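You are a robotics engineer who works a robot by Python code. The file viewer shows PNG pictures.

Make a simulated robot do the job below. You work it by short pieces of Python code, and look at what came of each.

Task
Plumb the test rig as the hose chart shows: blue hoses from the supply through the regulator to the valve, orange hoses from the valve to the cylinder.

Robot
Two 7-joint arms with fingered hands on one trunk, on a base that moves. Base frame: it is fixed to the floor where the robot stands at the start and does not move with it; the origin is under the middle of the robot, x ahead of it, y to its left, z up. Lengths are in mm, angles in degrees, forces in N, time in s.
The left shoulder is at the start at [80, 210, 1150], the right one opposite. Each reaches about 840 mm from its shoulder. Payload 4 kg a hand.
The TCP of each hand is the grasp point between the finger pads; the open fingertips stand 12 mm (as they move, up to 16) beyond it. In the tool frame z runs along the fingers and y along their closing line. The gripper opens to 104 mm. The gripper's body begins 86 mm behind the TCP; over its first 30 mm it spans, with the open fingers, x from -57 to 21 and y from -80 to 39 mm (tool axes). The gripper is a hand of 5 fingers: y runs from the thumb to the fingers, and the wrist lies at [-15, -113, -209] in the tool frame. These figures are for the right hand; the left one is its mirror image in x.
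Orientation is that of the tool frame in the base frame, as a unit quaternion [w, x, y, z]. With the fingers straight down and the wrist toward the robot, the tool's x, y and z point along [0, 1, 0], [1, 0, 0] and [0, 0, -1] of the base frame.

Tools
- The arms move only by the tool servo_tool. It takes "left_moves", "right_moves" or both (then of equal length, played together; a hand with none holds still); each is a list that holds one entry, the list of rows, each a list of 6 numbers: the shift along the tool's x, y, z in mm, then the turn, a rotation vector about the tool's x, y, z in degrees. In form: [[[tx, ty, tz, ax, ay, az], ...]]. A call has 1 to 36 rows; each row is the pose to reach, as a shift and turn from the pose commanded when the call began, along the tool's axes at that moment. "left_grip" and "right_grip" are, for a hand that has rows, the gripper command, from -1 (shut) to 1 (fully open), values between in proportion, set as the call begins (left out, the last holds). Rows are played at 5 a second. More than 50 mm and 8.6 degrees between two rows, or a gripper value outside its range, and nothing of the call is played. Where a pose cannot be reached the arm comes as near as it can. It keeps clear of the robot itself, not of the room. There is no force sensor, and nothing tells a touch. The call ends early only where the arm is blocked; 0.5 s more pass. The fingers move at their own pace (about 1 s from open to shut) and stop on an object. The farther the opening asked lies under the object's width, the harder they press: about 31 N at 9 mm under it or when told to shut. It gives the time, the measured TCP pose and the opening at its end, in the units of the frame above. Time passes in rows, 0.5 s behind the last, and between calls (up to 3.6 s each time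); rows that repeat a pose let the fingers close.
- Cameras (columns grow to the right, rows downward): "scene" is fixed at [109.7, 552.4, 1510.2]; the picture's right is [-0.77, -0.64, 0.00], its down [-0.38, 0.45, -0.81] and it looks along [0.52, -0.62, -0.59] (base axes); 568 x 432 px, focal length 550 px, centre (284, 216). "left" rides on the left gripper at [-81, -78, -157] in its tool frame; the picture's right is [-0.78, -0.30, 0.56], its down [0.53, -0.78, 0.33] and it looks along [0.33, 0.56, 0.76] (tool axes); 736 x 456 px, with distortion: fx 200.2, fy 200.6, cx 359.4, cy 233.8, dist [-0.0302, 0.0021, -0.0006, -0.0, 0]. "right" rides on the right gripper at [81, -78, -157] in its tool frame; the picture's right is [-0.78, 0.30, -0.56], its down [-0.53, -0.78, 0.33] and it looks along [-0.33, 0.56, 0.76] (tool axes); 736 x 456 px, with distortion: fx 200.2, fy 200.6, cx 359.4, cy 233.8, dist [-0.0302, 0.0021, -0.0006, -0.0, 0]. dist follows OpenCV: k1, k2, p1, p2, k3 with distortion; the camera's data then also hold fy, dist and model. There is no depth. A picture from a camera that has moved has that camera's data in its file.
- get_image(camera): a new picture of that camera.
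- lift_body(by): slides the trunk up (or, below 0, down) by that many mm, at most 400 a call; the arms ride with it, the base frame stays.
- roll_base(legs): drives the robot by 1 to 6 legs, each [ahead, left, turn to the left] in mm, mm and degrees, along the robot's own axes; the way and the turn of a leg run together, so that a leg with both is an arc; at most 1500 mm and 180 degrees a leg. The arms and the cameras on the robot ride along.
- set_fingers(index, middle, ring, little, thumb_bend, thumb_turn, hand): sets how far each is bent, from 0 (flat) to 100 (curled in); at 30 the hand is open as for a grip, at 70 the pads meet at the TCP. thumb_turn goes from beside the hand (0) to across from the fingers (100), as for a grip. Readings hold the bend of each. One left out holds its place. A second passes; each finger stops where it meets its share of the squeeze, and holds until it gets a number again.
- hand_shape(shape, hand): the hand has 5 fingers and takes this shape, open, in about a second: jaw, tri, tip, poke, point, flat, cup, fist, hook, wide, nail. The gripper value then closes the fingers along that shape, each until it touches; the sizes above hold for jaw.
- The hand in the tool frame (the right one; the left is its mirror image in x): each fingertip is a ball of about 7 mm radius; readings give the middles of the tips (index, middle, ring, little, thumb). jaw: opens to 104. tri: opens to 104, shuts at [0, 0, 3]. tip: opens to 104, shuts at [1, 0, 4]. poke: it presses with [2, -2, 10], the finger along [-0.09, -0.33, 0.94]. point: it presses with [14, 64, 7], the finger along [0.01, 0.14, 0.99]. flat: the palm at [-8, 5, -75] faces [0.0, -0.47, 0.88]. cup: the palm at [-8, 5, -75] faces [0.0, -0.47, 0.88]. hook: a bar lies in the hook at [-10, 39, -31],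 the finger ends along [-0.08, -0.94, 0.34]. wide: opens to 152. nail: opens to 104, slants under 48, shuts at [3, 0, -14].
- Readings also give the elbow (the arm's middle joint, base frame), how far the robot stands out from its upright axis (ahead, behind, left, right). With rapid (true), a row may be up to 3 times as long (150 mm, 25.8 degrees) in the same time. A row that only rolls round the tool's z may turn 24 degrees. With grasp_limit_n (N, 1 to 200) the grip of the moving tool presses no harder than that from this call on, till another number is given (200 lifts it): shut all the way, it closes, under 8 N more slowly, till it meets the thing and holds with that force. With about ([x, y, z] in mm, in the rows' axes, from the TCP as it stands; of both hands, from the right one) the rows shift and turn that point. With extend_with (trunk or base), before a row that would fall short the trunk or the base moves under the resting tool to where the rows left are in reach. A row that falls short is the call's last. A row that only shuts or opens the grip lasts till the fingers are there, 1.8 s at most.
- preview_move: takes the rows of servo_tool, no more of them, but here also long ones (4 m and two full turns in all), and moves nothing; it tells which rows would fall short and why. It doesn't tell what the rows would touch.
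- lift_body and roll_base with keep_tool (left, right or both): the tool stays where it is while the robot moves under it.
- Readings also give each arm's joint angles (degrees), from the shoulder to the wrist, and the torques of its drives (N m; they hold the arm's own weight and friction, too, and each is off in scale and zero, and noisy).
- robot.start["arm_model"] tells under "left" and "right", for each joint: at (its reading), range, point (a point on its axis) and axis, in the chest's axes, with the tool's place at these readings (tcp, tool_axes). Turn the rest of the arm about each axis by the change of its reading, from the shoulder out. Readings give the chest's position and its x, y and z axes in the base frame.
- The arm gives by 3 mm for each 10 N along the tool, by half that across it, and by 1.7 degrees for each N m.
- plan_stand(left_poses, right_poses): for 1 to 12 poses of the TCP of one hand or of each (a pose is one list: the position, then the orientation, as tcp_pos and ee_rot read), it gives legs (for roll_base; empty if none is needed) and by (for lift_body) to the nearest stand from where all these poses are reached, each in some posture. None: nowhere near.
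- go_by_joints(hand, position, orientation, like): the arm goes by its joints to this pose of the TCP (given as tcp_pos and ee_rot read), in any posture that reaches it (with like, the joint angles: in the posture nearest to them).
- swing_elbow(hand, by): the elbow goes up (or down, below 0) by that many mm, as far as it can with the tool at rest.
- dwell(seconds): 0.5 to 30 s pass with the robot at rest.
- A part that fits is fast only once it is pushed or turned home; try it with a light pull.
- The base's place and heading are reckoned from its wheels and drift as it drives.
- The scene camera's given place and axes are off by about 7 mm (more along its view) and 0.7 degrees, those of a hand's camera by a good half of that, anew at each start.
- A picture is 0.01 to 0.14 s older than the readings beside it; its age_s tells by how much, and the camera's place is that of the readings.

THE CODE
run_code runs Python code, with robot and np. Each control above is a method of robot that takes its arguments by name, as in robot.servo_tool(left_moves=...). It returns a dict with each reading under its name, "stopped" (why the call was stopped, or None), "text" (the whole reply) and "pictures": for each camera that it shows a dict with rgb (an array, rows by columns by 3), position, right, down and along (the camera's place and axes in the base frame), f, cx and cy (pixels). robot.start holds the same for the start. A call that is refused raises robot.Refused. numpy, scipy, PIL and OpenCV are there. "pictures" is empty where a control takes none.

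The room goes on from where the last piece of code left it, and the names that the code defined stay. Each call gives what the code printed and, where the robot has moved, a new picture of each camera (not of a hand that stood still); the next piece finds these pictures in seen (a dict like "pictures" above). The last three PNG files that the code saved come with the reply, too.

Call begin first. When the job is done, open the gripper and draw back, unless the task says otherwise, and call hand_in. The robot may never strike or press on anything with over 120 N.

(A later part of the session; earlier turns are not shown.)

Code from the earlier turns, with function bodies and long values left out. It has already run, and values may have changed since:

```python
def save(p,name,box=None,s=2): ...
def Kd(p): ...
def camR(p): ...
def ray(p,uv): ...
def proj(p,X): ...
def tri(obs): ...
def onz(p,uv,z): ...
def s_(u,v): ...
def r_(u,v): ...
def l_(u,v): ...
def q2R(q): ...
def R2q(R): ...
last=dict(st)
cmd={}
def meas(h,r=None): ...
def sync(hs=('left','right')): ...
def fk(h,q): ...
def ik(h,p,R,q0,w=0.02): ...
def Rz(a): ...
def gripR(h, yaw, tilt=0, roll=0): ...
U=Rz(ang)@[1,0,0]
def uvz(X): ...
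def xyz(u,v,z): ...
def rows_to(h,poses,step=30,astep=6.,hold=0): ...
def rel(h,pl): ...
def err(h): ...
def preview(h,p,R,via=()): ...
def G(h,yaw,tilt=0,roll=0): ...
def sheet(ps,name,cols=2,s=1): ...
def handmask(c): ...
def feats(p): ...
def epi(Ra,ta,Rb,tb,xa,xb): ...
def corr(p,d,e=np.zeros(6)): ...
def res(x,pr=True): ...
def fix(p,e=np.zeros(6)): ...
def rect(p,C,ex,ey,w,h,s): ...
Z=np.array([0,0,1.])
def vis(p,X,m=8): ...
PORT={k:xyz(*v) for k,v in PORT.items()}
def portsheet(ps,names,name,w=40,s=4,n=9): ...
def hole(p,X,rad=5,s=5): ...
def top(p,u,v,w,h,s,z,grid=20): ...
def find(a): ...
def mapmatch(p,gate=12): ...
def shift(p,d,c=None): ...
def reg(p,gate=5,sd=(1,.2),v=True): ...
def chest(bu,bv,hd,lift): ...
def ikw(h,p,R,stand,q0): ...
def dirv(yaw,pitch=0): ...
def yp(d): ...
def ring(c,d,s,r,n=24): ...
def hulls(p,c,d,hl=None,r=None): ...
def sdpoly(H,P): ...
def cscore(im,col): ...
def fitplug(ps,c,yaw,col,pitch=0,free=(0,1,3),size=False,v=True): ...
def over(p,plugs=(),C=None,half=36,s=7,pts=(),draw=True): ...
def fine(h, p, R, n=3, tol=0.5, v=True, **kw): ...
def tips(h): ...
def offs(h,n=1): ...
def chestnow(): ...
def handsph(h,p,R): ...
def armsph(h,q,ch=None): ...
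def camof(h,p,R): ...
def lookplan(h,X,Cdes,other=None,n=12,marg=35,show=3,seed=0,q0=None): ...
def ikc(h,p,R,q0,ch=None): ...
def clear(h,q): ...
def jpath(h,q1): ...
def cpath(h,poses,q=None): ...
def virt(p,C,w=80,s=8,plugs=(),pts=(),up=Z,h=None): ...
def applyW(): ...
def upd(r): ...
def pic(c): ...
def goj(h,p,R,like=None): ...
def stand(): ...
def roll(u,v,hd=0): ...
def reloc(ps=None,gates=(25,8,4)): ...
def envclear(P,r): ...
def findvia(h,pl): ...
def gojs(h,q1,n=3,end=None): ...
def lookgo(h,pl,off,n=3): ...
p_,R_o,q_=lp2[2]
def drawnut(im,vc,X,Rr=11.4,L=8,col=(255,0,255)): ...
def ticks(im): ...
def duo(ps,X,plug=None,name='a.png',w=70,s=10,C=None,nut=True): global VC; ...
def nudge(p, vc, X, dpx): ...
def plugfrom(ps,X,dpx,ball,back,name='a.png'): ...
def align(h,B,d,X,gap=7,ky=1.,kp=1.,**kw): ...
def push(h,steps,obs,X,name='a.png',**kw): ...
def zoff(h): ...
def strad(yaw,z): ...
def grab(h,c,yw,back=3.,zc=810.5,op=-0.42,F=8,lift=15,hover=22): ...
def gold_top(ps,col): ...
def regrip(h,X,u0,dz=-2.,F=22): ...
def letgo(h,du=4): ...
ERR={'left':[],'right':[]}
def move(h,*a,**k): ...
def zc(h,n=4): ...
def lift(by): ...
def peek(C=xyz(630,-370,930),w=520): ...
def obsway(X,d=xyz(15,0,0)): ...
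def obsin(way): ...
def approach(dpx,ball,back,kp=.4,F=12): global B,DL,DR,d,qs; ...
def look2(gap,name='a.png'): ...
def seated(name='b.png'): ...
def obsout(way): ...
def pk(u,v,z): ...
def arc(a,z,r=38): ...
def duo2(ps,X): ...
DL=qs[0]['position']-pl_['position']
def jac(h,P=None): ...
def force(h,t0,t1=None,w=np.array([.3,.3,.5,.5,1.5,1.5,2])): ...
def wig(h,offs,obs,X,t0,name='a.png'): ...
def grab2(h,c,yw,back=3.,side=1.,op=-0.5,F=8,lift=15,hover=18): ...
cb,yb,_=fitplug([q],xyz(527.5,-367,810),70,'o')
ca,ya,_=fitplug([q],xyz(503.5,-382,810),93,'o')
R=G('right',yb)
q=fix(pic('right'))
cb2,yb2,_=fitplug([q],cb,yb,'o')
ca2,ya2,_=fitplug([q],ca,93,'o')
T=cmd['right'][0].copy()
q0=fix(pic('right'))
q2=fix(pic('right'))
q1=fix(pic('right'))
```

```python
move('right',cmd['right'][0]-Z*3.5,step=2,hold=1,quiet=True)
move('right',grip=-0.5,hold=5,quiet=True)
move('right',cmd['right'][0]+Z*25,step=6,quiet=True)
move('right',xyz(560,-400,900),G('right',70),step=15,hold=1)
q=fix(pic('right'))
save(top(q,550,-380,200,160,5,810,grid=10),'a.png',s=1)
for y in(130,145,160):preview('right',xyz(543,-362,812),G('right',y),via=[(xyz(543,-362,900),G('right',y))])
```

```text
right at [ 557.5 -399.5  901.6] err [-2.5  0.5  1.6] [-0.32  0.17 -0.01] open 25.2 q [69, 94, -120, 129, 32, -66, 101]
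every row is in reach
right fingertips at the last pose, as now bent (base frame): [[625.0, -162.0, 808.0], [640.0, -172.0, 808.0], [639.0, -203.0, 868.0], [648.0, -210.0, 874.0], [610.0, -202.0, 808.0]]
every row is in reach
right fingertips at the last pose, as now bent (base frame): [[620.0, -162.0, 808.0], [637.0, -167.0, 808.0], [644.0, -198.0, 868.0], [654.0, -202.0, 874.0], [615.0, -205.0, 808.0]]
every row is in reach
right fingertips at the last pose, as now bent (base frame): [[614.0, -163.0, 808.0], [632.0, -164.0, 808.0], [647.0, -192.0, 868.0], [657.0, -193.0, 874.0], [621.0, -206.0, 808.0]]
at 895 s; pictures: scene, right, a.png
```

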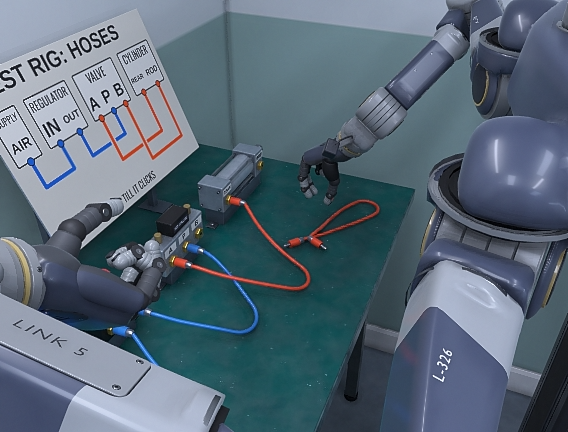

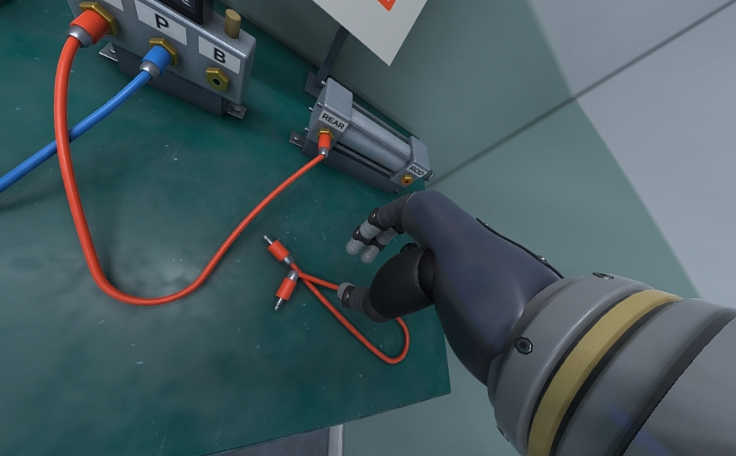

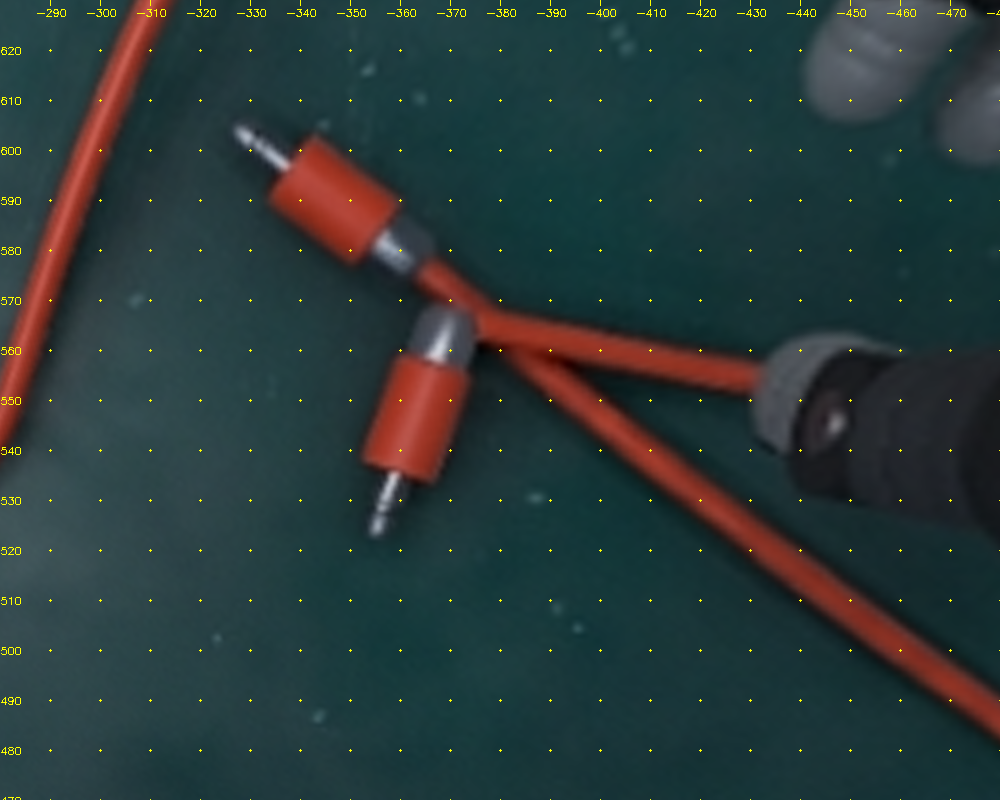

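```python
ca,ya,_=fitplug([q],xyz(546.5,-363,810),161,'o');q_a=q
R=G('right',ya)
print(cpath('right',rows_to('right',[(ca+Z*90,R),(ca+Z*30,R)],40,10)))
ok=move('right',ca+Z*90,R,grip=-0.54,step=20,astep=6,hold=1)
if ok:
    move('right',ca-3*dirv(ya)+Z*30,R,step=15,hold=2)
    q=fix(pic('right'));c2,y2,_=fitplug([q],ca,ya,'o');c3,y3,p3=fitplug([q,q_a],ca,ya,'o',free=(0,1,2,3,4))
    sheet([over(q,[(c2,y2,0)],half=50,s=6,C=ca),top(q,550,-365,100,100,6,809,grid=10)],'a.png')
```

```text
plug [ 545.83 -362.96  810.    160.48    0.     11.1     7.6 ] rms 0.123
(array([  2.5 , 448.17]), np.float64(0.0), [55, 106, -147, 103, 8, 21, 62])
right at [ 545.36 -360.55  899.4 ] err [-0.46  2.41 -0.6 ] [-0.12 -0.11  0.22] open 23.8 q [80, 88, -109, 109, 113, -47, -56]
right at [ 546.99 -361.05  839.  ] err [-1.67  2.92 -1.  ] [-0.12 -0.11  0.22] open 23.8 q [78, 79, -116, 103, 106, -42, -60]
plug [ 545.14 -360.17  810.    169.49    0.     11.1     7.6 ] rms 0.227
plug [ 544.48 -361.61  813.42  163.39   -8.66   11.1     7.6 ] rms 0.217
at 901 s; pictures: scene, right, a.png
```

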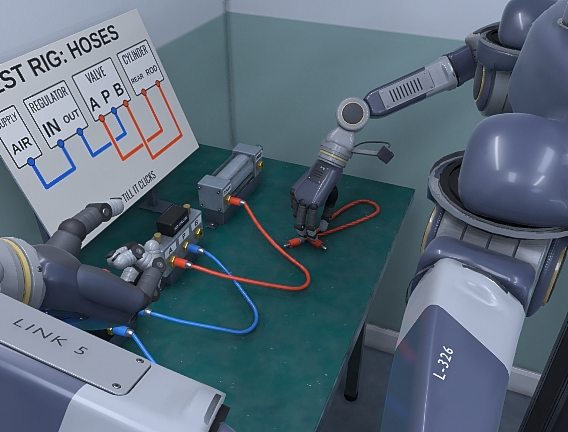

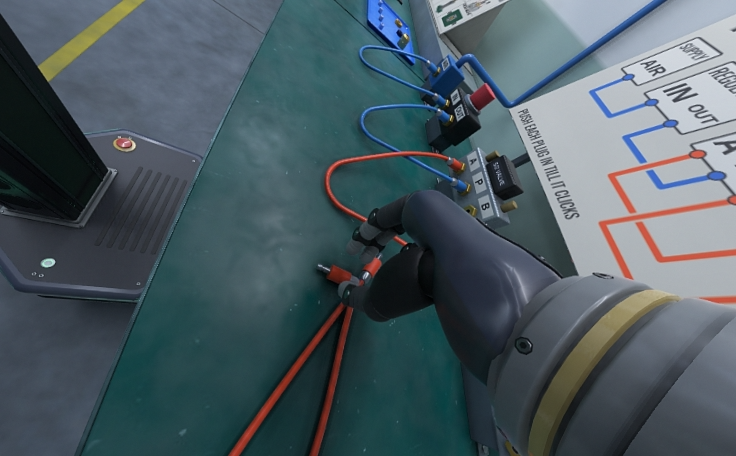

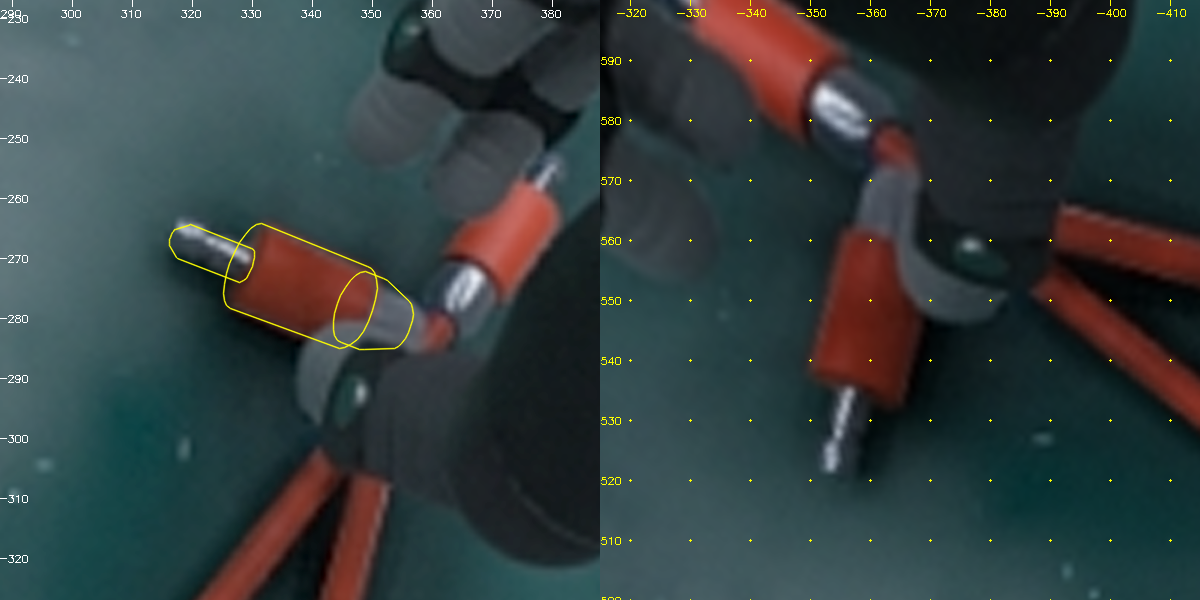

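```python
c=xyz(544.8,-361.8,810);yw=163.;R=G('right',yw)
e=np.mean(ERR['right'][-2:],0);T=c-2.5*dirv(yw)+1*dirv(yw-90);T[2]=810.5;T=T-e*[.8,.8,1]
assert move('right',T+Z*10,R,step=8,quiet=True)
assert move('right',T,R,step=3,hold=2)
q0=fix(pic('right'))
move('right',grip=-1,hold=7,grasp_limit_n=6)
q1=fix(pic('right'))
move('right',cmd['right'][0]+Z*22,grip=-1,step=4,hold=1,grasp_limit_n=8)
q2=fix(pic('right'));print(last['right_fingertips'])
sheet([over(q0,C=T,half=35,s=6),over(q1,C=T,half=35,s=6),over(q2,C=meas('right')[0],half=35,s=6)],'a.png',cols=3)
```

```text
right at [ 547.93 -362.07  813.1 ] err [-0.4   1.64  1.8 ] [-0.12  0.11  0.11] open 23.9 q [77, 75, -118, 98, 106, -43, -65]
right at [ 547.74 -362.01  812.9 ] err [-0.6  1.7  1.6] [-0.    0.11  0.11] open 11.4 q [77, 75, -118, 98, 106, -43, -65]
right at [ 548.47 -362.02  833.3 ] err [0.13 1.69 0.  ] [-0.    0.11  0.11] open 9.2 q [77, 78, -116, 101, 108, -44, -63]
[[8.6, 11.4, 5.4], [-8.6, 12.2, 4.1], [-24.6, -4.2, -64.8], [-37.1, -5.9, -71.5], [-1.7, -13.7, 3.3]]
at 908 s; pictures: scene, right, a.png
```

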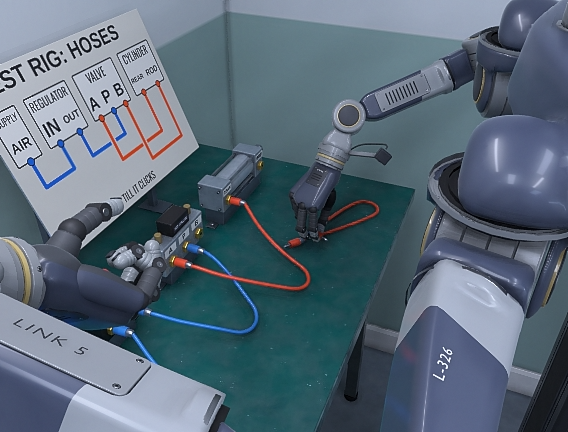

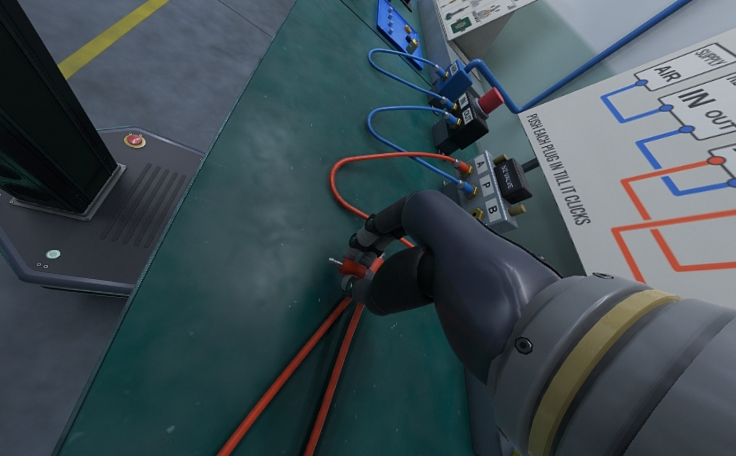

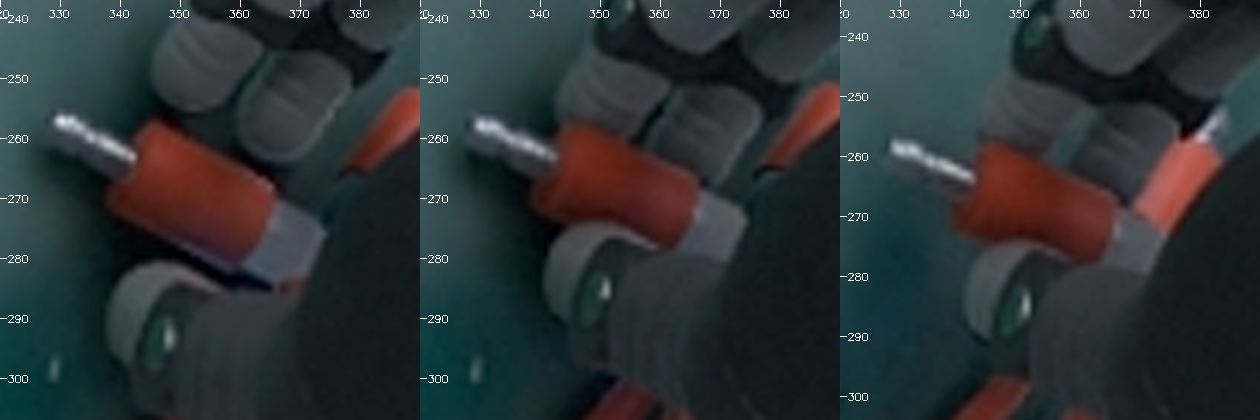

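```python
W_=[(570,-385,840,125),(600,-415,840,90),(630,-455,840,55),(660,-495,840,25),(680,-520,845,0)]
wy=[(xyz(u,v,z),G('right',y)) for u,v,z,y in W_]
preview('right',*wy[-1],via=wy[:-1])
ims=[]
for w in wy[:3]:
    ok=move('right',*w,step=8,astep=4)
    ims.append(over(fix(pic('right')),C=meas('right')[0],half=35,s=5))
    if not ok:break
sheet(ims,'a.png',cols=4)
```

```text
every row is in reach
right fingertips at the last pose, as now bent (base frame): [[811.0, -302.0, 841.0], [794.0, -309.0, 841.0], [774.0, -298.0, 910.0], [762.0, -300.0, 916.0], [794.0, -281.0, 842.0]]
right at [ 569.41 -382.44  841.2 ] err [-0.59  2.56  1.2 ] [-0.07  0.15  0.29] open 9.2 q [80, 85, -123, 111, 68, -24, 6]
right at [ 600.32 -413.02  840.6 ] err [0.32 1.98 0.6 ] [-0.09  0.07  0.14] open 9.7 q [85, 65, -112, 114, 32, -53, 46]
right at [ 628.8  -454.26  839.5 ] err [-1.2   0.74 -0.5 ] [-0.14  0.18 -0.08] open 10.2 q [76, 54, -101, 107, 17, -80, 72]
at 915 s; pictures: scene, right, a.png
```

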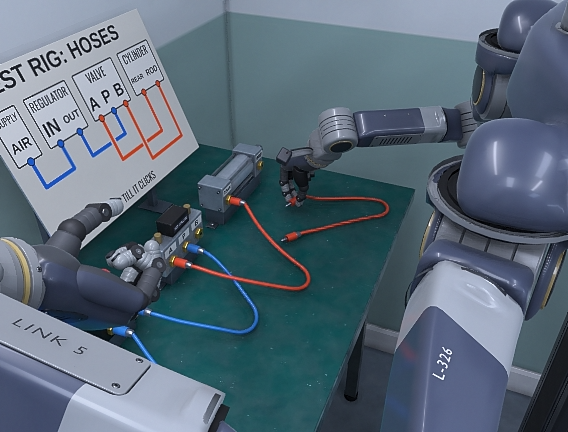

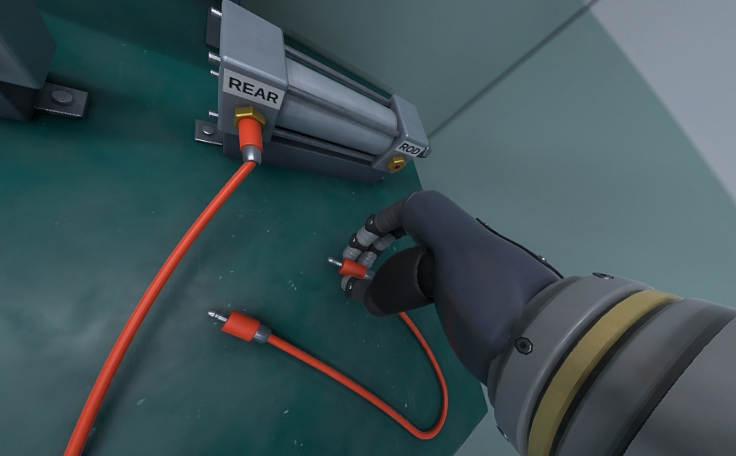

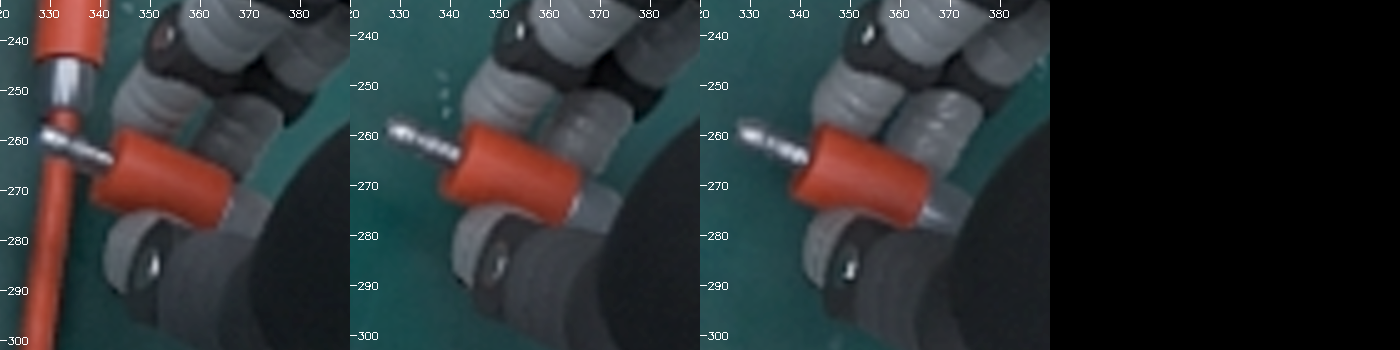

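```python
X=PORT['ROD']
ims=[]
for w in wy[3:]+[(X+xyz(-45,-4,4),G('right',-2))]:
    ok=move('right',*w,step=8,astep=4)
    ims.append(over(fix(pic('right')),C=meas('right')[0],half=35,s=5))
    if not ok:break
sheet(ims,'a.png',cols=4)
way=obsway(X)
```

```text
right at [ 658.12 -492.09  841.1 ] err [-1.88  2.91  1.1 ] [-0.11 -0.04  0.08] open 10.2 q [61, 52, -87, 93, 15, -96, 91]
right at [ 679.57 -518.    844.2 ] err [-0.43  2.   -0.8 ] [-0.36  0.06  0.01] open 10.3 q [48, 54, -75, 77, 16, -107, 106]
right at [ 698.51 -526.19  868.2 ] err [-0.52  3.15 -0.25] [0.08 0.24 0.16] open 10.3 q [45, 58, -71, 72, 18, -108, 105]
(array([ 45.69, -22.98]), np.float64(0.0), [-28, 69, -91, 39, -46, 32, -40])
left hand would fall short: row 12, 13, 14, 15, 16 (row 12: the arm would meet the other arm; short by 9.0 mm and 0.0 degrees; another posture of the arm reaches the last pose; with extend_with the robot looks for a place from which the rows are in reach)
left fingertips at the last pose, as now bent (base frame): [[706.0, -331.0, 886.0], [691.0, -337.0, 893.0], [665.0, -283.0, 927.0], [653.0, -281.0, 932.0], [717.0, -323.0, 936.0]]
at 920 s; pictures: scene, right, a.png
```

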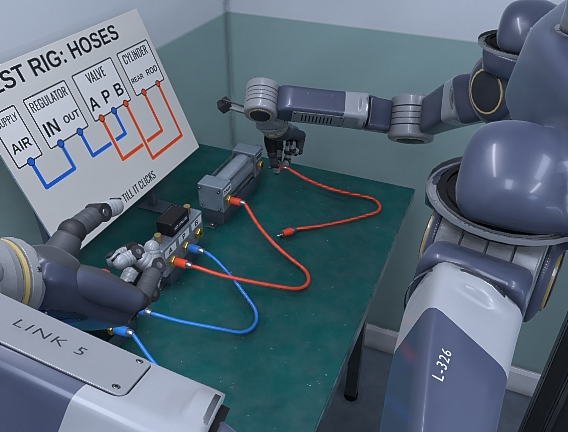

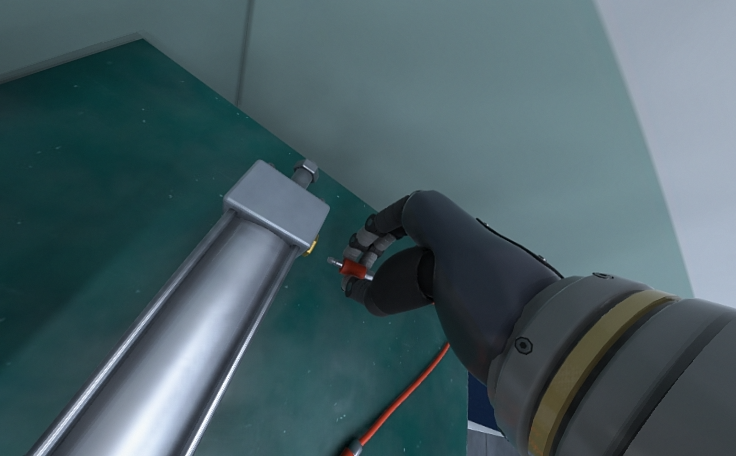

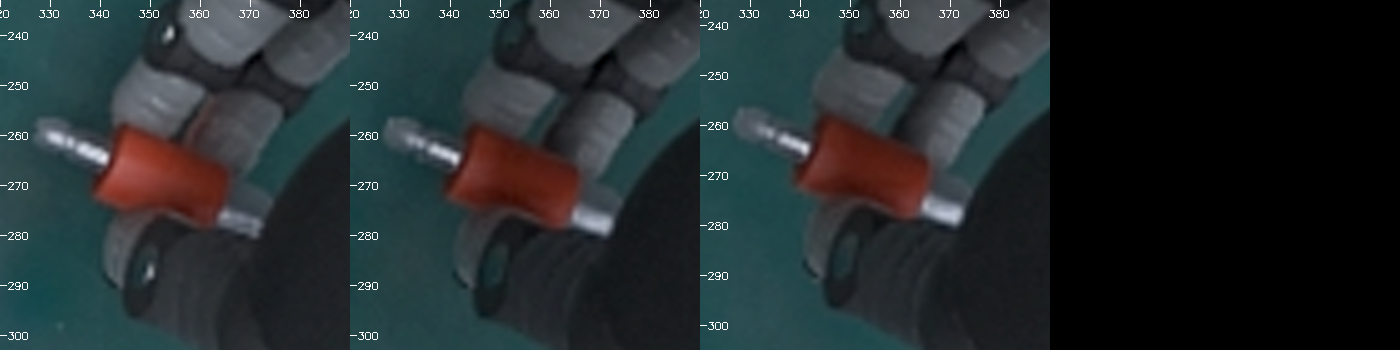

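```python
print(uvz(np.array(last['right_elbow'])))
r=upd(robot.swing_elbow(hand='right',by=170));print(r['stopped'],uvz(np.array(last['right_elbow'])),last['right_joint angles'],err('right'),last['right_fingertips'])
way=obsway(X)
```

```text
[ 414.75 -530.79 1039.3 ]
None [ 457.06 -558.27 1212.7 ] [42.7, 87.7, -116.5, 71.3, 65.1, -85.5, 128.6] (array([-1.14,  2.55, -0.65]), array([-0.13,  0.1 ,  0.16])) [[8.6, 11.4, 5.4], [-8.7, 12.2, 2.3], [-24.6, -4.2, -64.8], [-37.1, -5.9, -71.5], [0.1, -13.0, 2.9]]
(array([45.72, 34.96]), np.float64(0.0), [-29, 67, -87, 38, -50, 32, -41])
every row is in reach
left fingertips at the last pose, as now bent (base frame): [[706.0, -331.0, 886.0], [691.0, -337.0, 893.0], [665.0, -283.0, 927.0], [653.0, -281.0, 932.0], [717.0, -323.0, 936.0]]
at 922 s; pictures: scene
```

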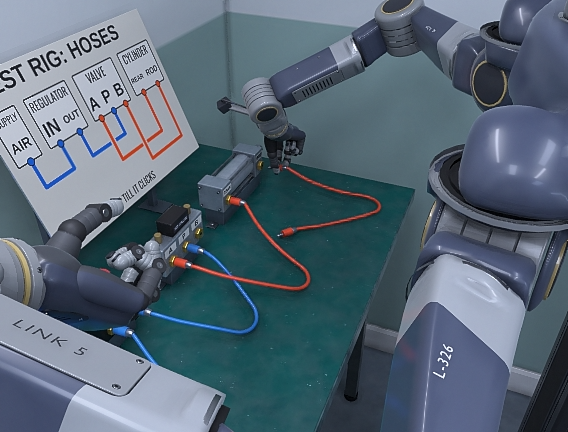

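```python
po=way[-1][0];a,r_=handsph('left',po,R_o)
pts=np.array([xyz(u,v,z) for u,v,z in[(735,-366,864),(715,-366,864),(680,-345,850),(640,-322,825)]])
dm=(np.linalg.norm(a[:,None]-pts[None],axis=2)-r_[:,None]-8).min();print(uvz(po+R_o@[-81,-78,-157]),dm)
del r_
if dm>8:
    obsin(way)
    pl_,pr_=fix(pic('left')),fix(pic('right')); duo([pl_,pr_],X)
```

```text
[ 667.14 -351.8   945.12] 57.25015742182937
[246.  65.]
[97. 51.]
[46. 36.]
at 930 s; pictures: scene, left, a.png
```

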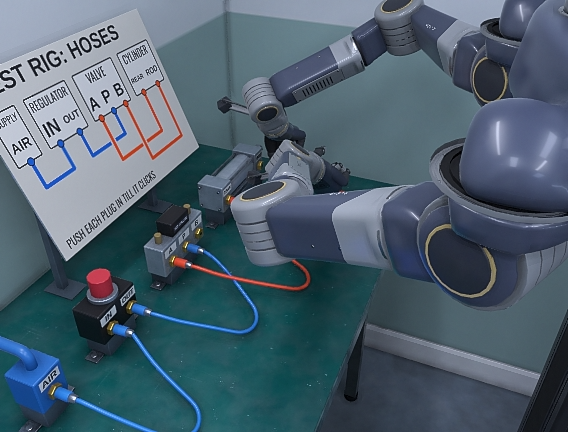

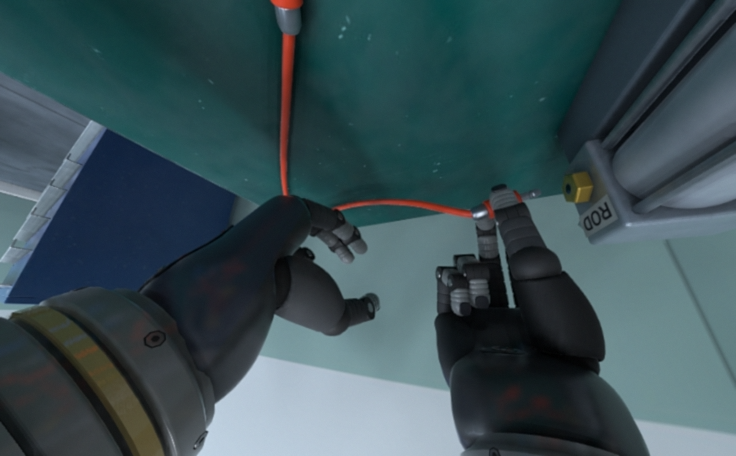

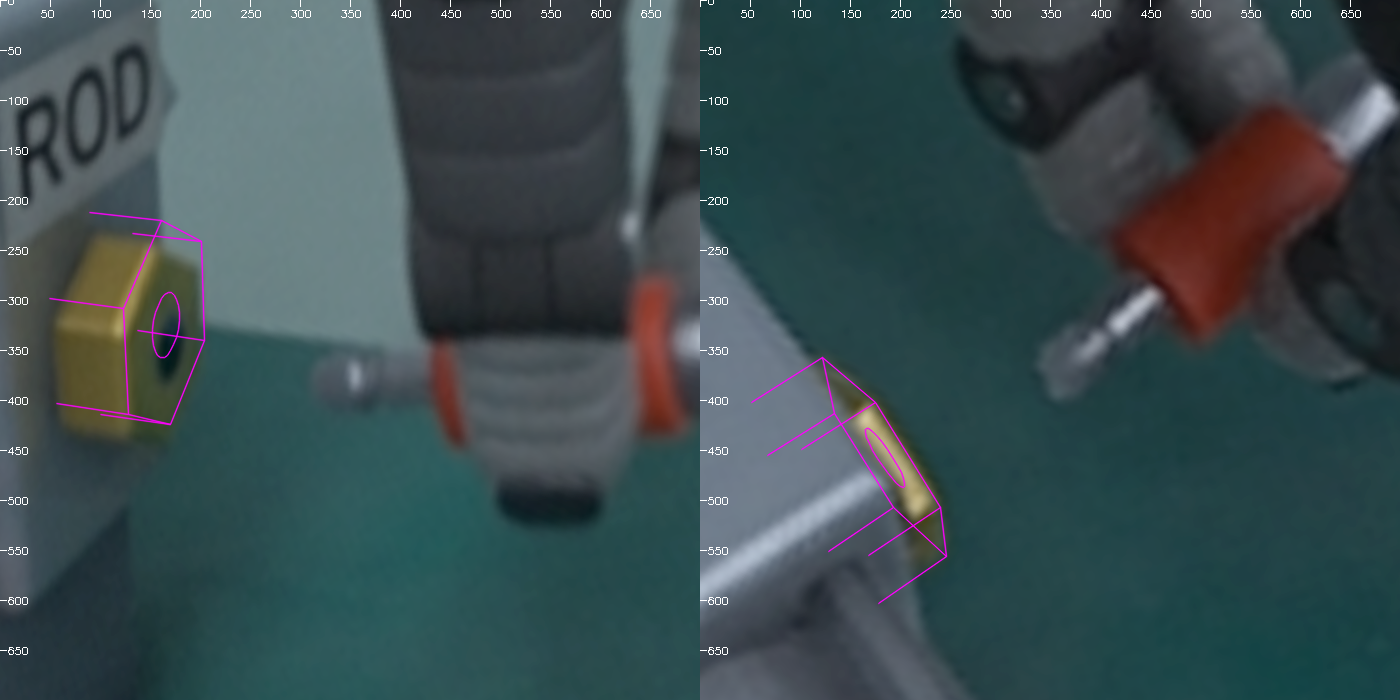

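```python
approach([(3,22),(4,4)],[(340,382),(368,366)],[(678,356),(665,108)],kp=.85,F=8)
print(last['right_fingertips'],clear('left',last['left_joint angles']))
```

```text
ball-port [-19.86   2.39   0.17] resid [ 3.54 -2.12 -1.26  3.95] yaw 3.2 pitch -11.5
right at [ 712.01 -528.55  862.1 ] err [ 0.23  1.76 -1.84] [-0.06  0.26 -0.16] open 10.0 q [45, 86, -116, 75, 59, -82, 140]
[[8.9, 10.1, 4.3], [-9.1, 12.4, 2.9], [-24.6, -4.2, -64.8], [-37.1, -5.9, -71.5], [-0.4, -13.8, 2.9]] (np.float64(46.98894787687186), np.float64(27.094286842936114))
at 933 s; pictures: scene, right, b.png, a.png
```

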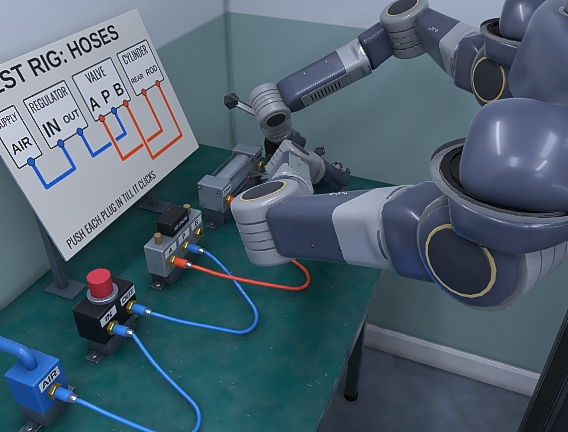

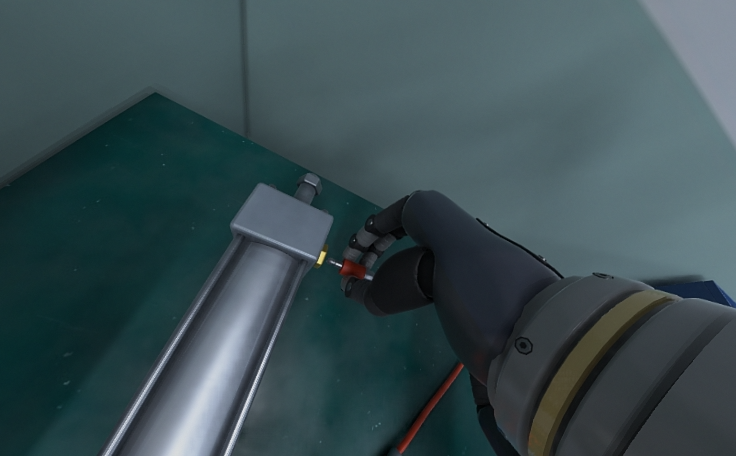

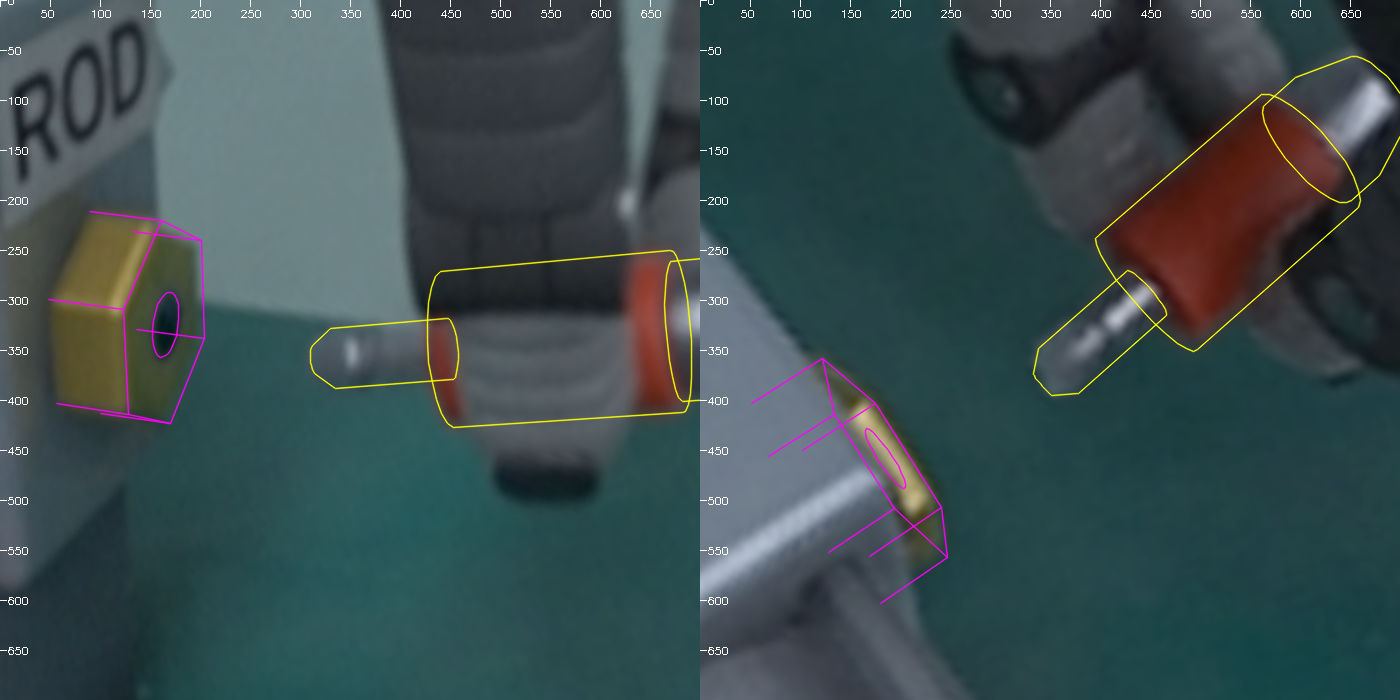

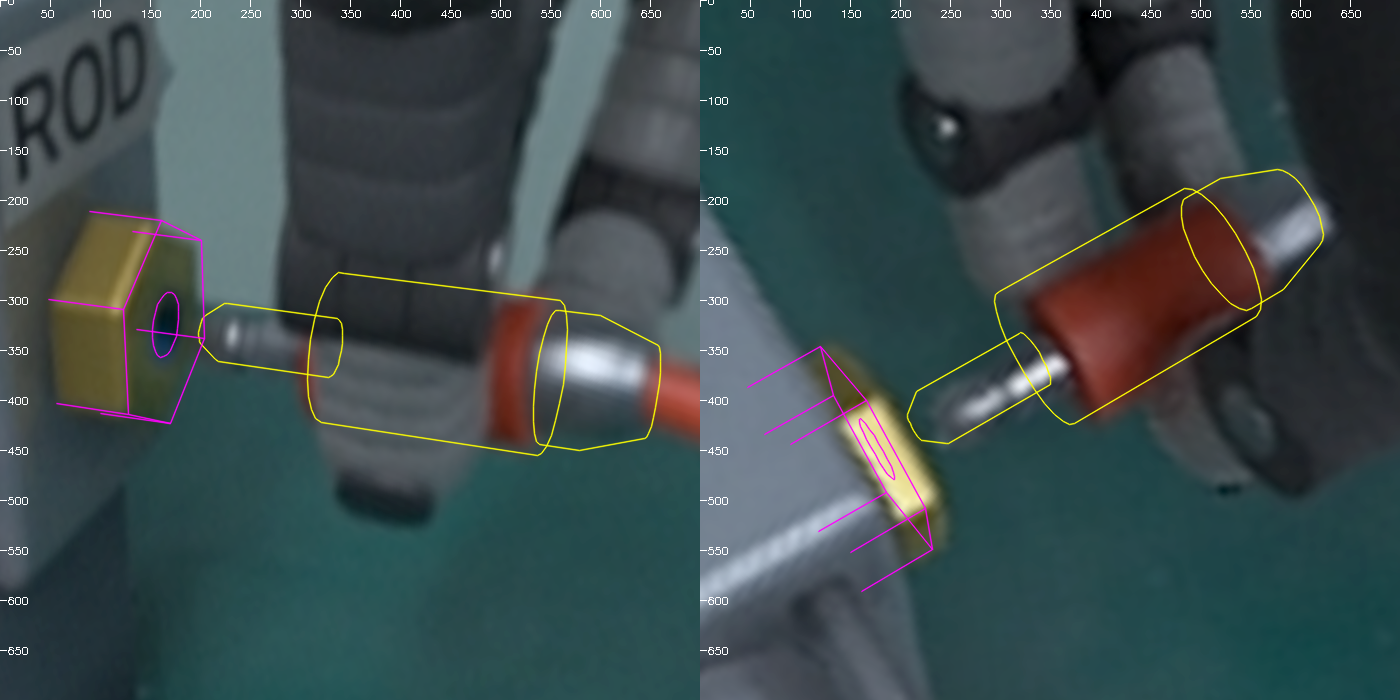

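```python
t0=last['right_joint torques']
wig('right',[(4,-.5,.2),(7,-.5,.2),(10,-.5,.2),(13,-.5,.2),(16,-.5,.2),(18,-.5,.2)],'left',X,t0)
print(last['right_fingertips'])
```

```text
[ 715.78 -530.81  864.14] meas [ 716.28 -528.6   863.4 ] F [ 1.1 -1.4 -1.9] -0.74
[ 718.78 -530.81  864.14] meas [ 718.92 -529.2   864.6 ] F [ 3.1 -0.1 -0.8] -0.26
[ 721.78 -530.81  864.14] meas [ 721.06 -527.66  863.6 ] F [ 5.   0.8 -0.7] 0.18
[ 724.78 -530.81  864.14] meas [ 723.53 -527.47  863.8 ] F [ 4.5 -0.4 -1.2] -0.02
[ 727.78 -530.81  864.14] meas [ 724.95 -527.59  865.  ] F [6.5 0.8 1.4] 0.41
[ 729.78 -530.81  864.14] meas [ 725.94 -527.79  863.8 ] F [11.7  0.1 -1. ] 1.36
[[8.5, 11.7, 3.2], [-8.6, 12.2, 4.1], [-24.6, -4.2, -64.8], [-37.1, -5.9, -71.5], [-2.6, -13.1, 2.8]]
at 939 s; pictures: scene, right, a.png
```

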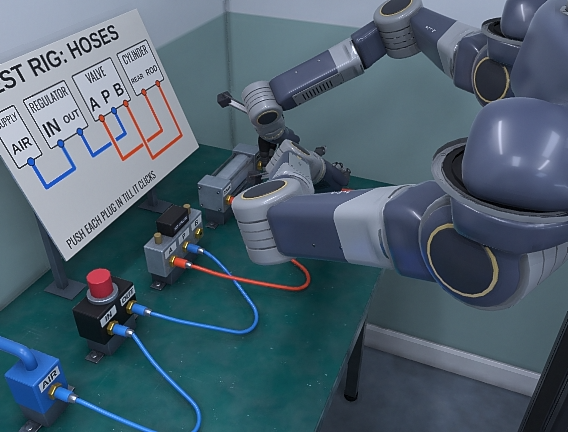

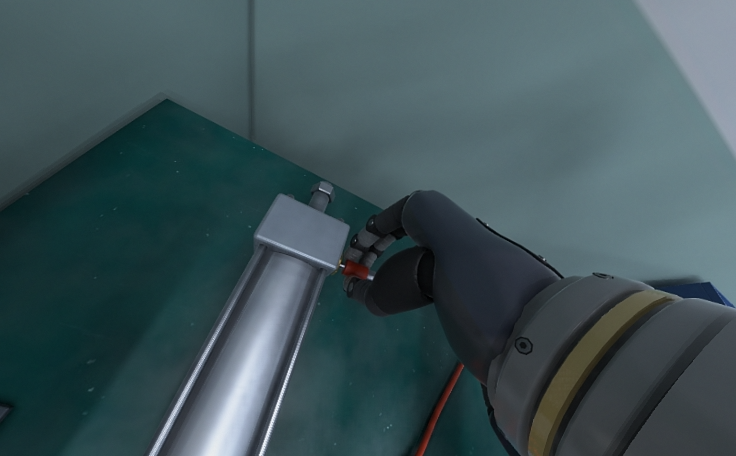

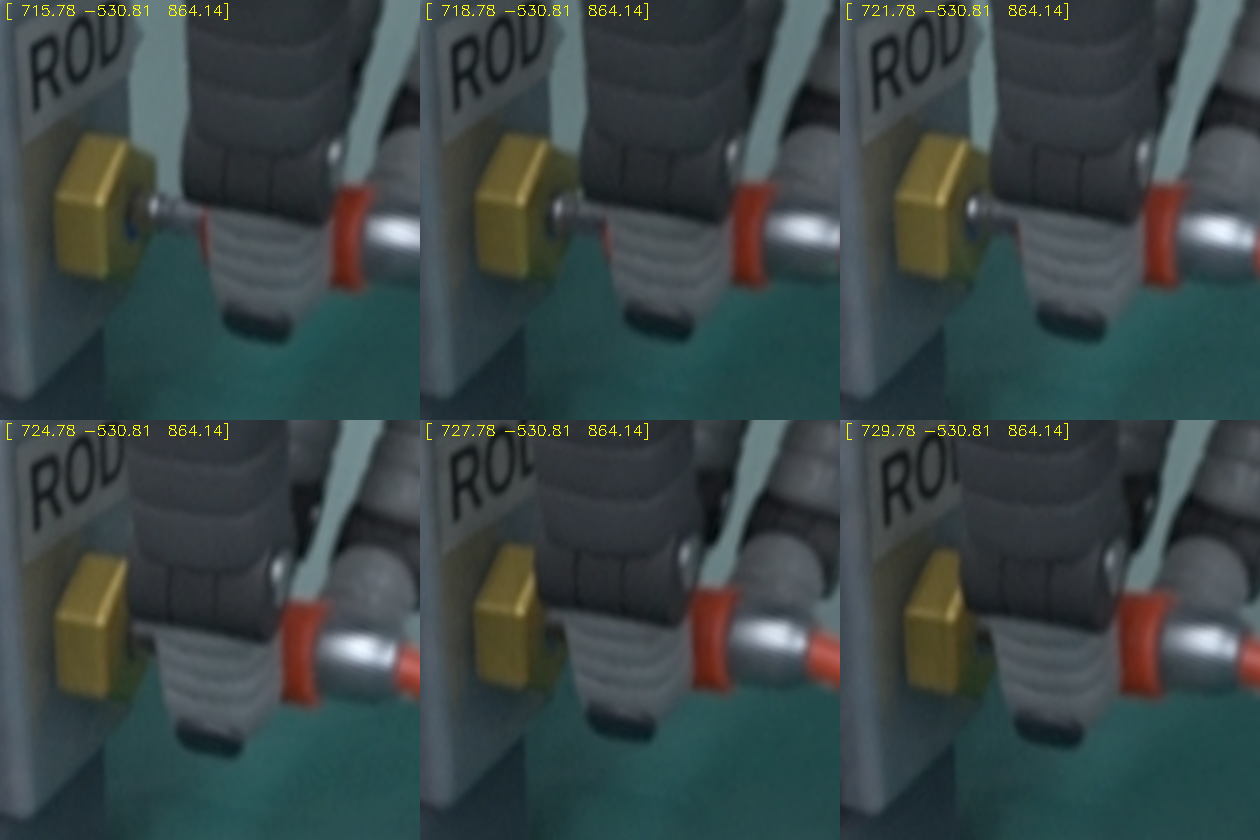

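```python
move('right',cmd['right'][0]-U*3,grip=-0.5,hold=4,quiet=True)
move('right',xyz(718,-532,862.5),G('right',-2),step=3,astep=2,hold=1)
pl_,pr_=fix(pic('left')),fix(pic('right')); duo([pl_,pr_],X,name='b.png')
t0=last['right_joint torques']
move('right',grip=-1,hold=6,grasp_limit_n=22)
print(last['right_fingertips'],force('right',t0))
wig('right',[(0,0,0),(4,0,0.5),(7,0,0),(9,1,-1),(11,-1,0),(12,0,-1)],'left',X,t0)
print(last['right_fingertips'])
```

```text
right at [ 718.19 -529.18  863.2 ] err [0.19 2.82 0.7 ] [ 0.14 -0.21 -0.08] open 24.9 q [40, 86, -116, 65, 65, -84, 127]
right at [ 717.13 -529.59  863.2 ] err [-0.87  2.41  0.7 ] [ 0.    0.   -0.06] open 6.1 q [40, 86, -116, 65, 65, -84, 126]
[[8.9, 10.3, 4.4], [-7.0, 8.9, 3.5], [-24.5, -5.9, -63.6], [-35.9, -6.4, -70.2], [-0.2, -12.9, 2.8]] (array([ 1.2,  0. , -0.4]), array([-0.17,  0.  ,  0.01, -0.16,  0.03, -0.01,  0.03]))
[ 718.  -532.   862.5] meas [ 717.13 -529.59  863.2 ] F [ 1.7  0.4 -0.2] -0.43
[ 722. -532.  863.] meas [ 718.04 -529.34  862.  ] F [ 6.9  1.6 -0.2] 0.8
[ 725.  -532.   862.5] meas [ 719.9  -530.44  863.3 ] F [14.3  1.6 -3. ] 2.44
[ 727.  -531.   861.5] meas [ 720.33 -530.05  863.2 ] F [16.9  1.4 -4.4] 2.98
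[ 729.  -533.   862.5] meas [ 724.85 -528.61  864.1 ] F [ 9.3 -0.2 -1.4] 1.14
[ 730.  -532.   861.5] meas [ 725.83 -529.85  862.3 ] F [10.5 -0.6 -5.1] 1.48
[[9.5, 8.8, 3.0], [-12.4, 8.3, 3.3], [-24.7, -3.9, -65.4], [-36.8, -6.2, -70.4], [-1.8, -14.5, 3.1]]
at 949 s; pictures: scene, right, b.png, a.png
```

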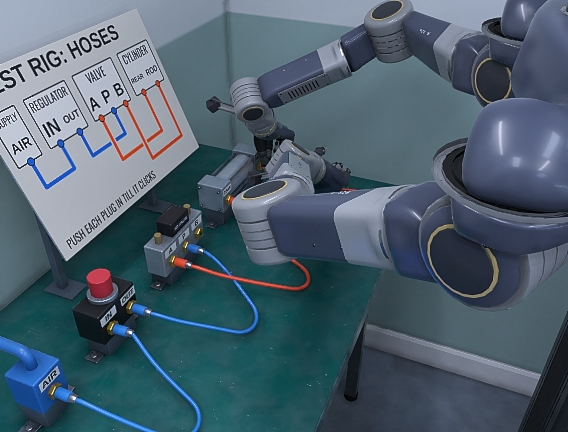

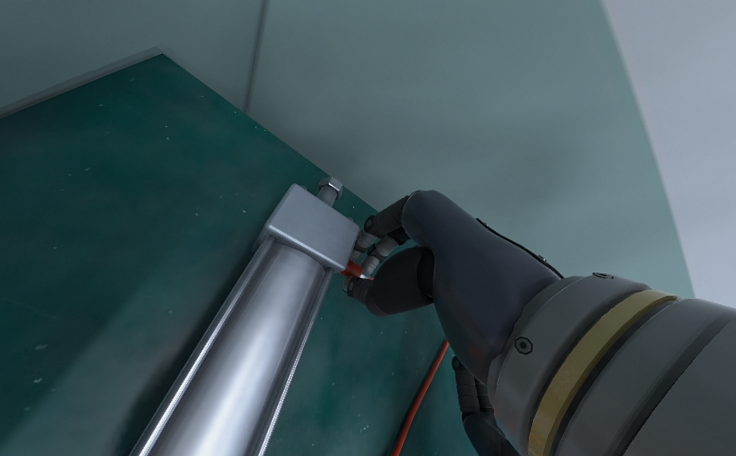

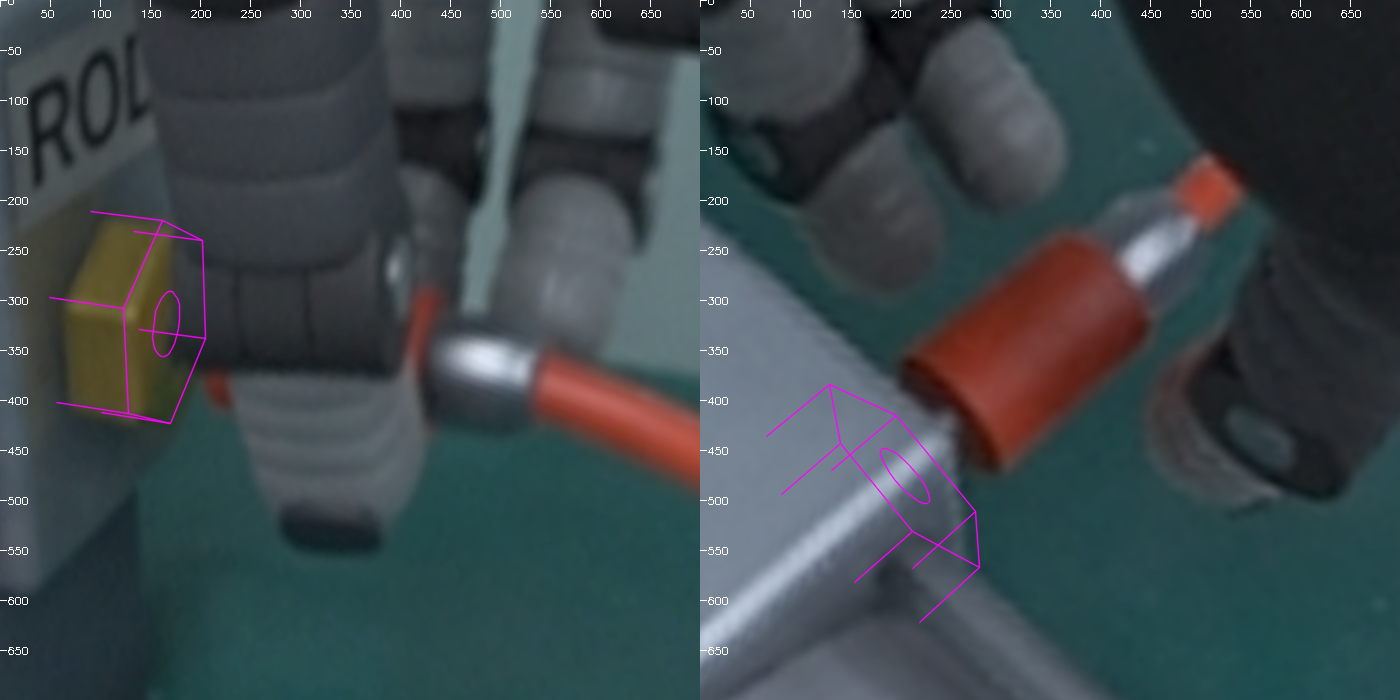

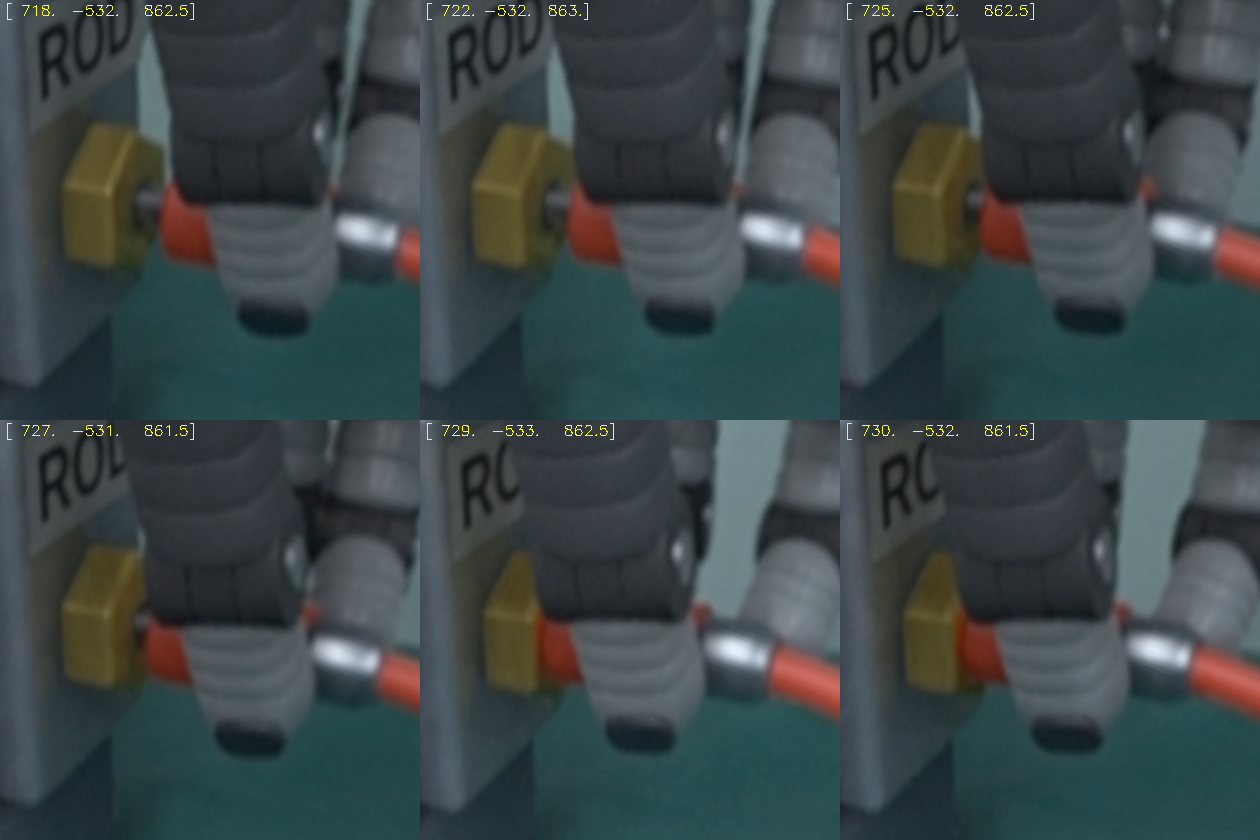

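```python
wig('right',[(2.5,0,.5),(-5,0,1),(-9,0,1),(-11,0,1)],'left',X,t0)
move('right',cmd['right'][0]+U*4,step=3,quiet=True)
move('right',grip=-0.5,hold=4,quiet=True)
move('right',cmd['right'][0]-U*24+Z*45,step=8,hold=1,via=[(cmd['right'][0]+Z*20-U*4,cmd['right'][1])])
ql=fix(pic('left'));ql['position']=ql['position']+DL;duo([ql,fix(pic('right'))],X,(X-U*12,0,0),'b.png')
```

```text
[ 732.5 -532.   862. ] meas [ 727.01 -530.1   863.2 ] F [14.6  1.2 -5.7] 2.59
[ 725.  -532.   862.5] meas [ 724.86 -530.28  863.  ] F [ 3.8  1.1 -0.6] 0.14
[ 721.  -532.   862.5] meas [ 724.32 -530.01  862.8 ] F [-5.9  0.2  0.6] -1.98
[ 719.  -532.   862.5] meas [ 722.92 -528.43  863.2 ] F [-9.9 -0.1  1.6] -2.88
right at [ 698.49 -527.96  909.7 ] err [-0.51  4.04  2.2 ] [0.   0.   0.16] open 26.8 q [44, 91, -113, 74, 66, -89, 127]
at 958 s; pictures: scene, right, a.png, b.png
```

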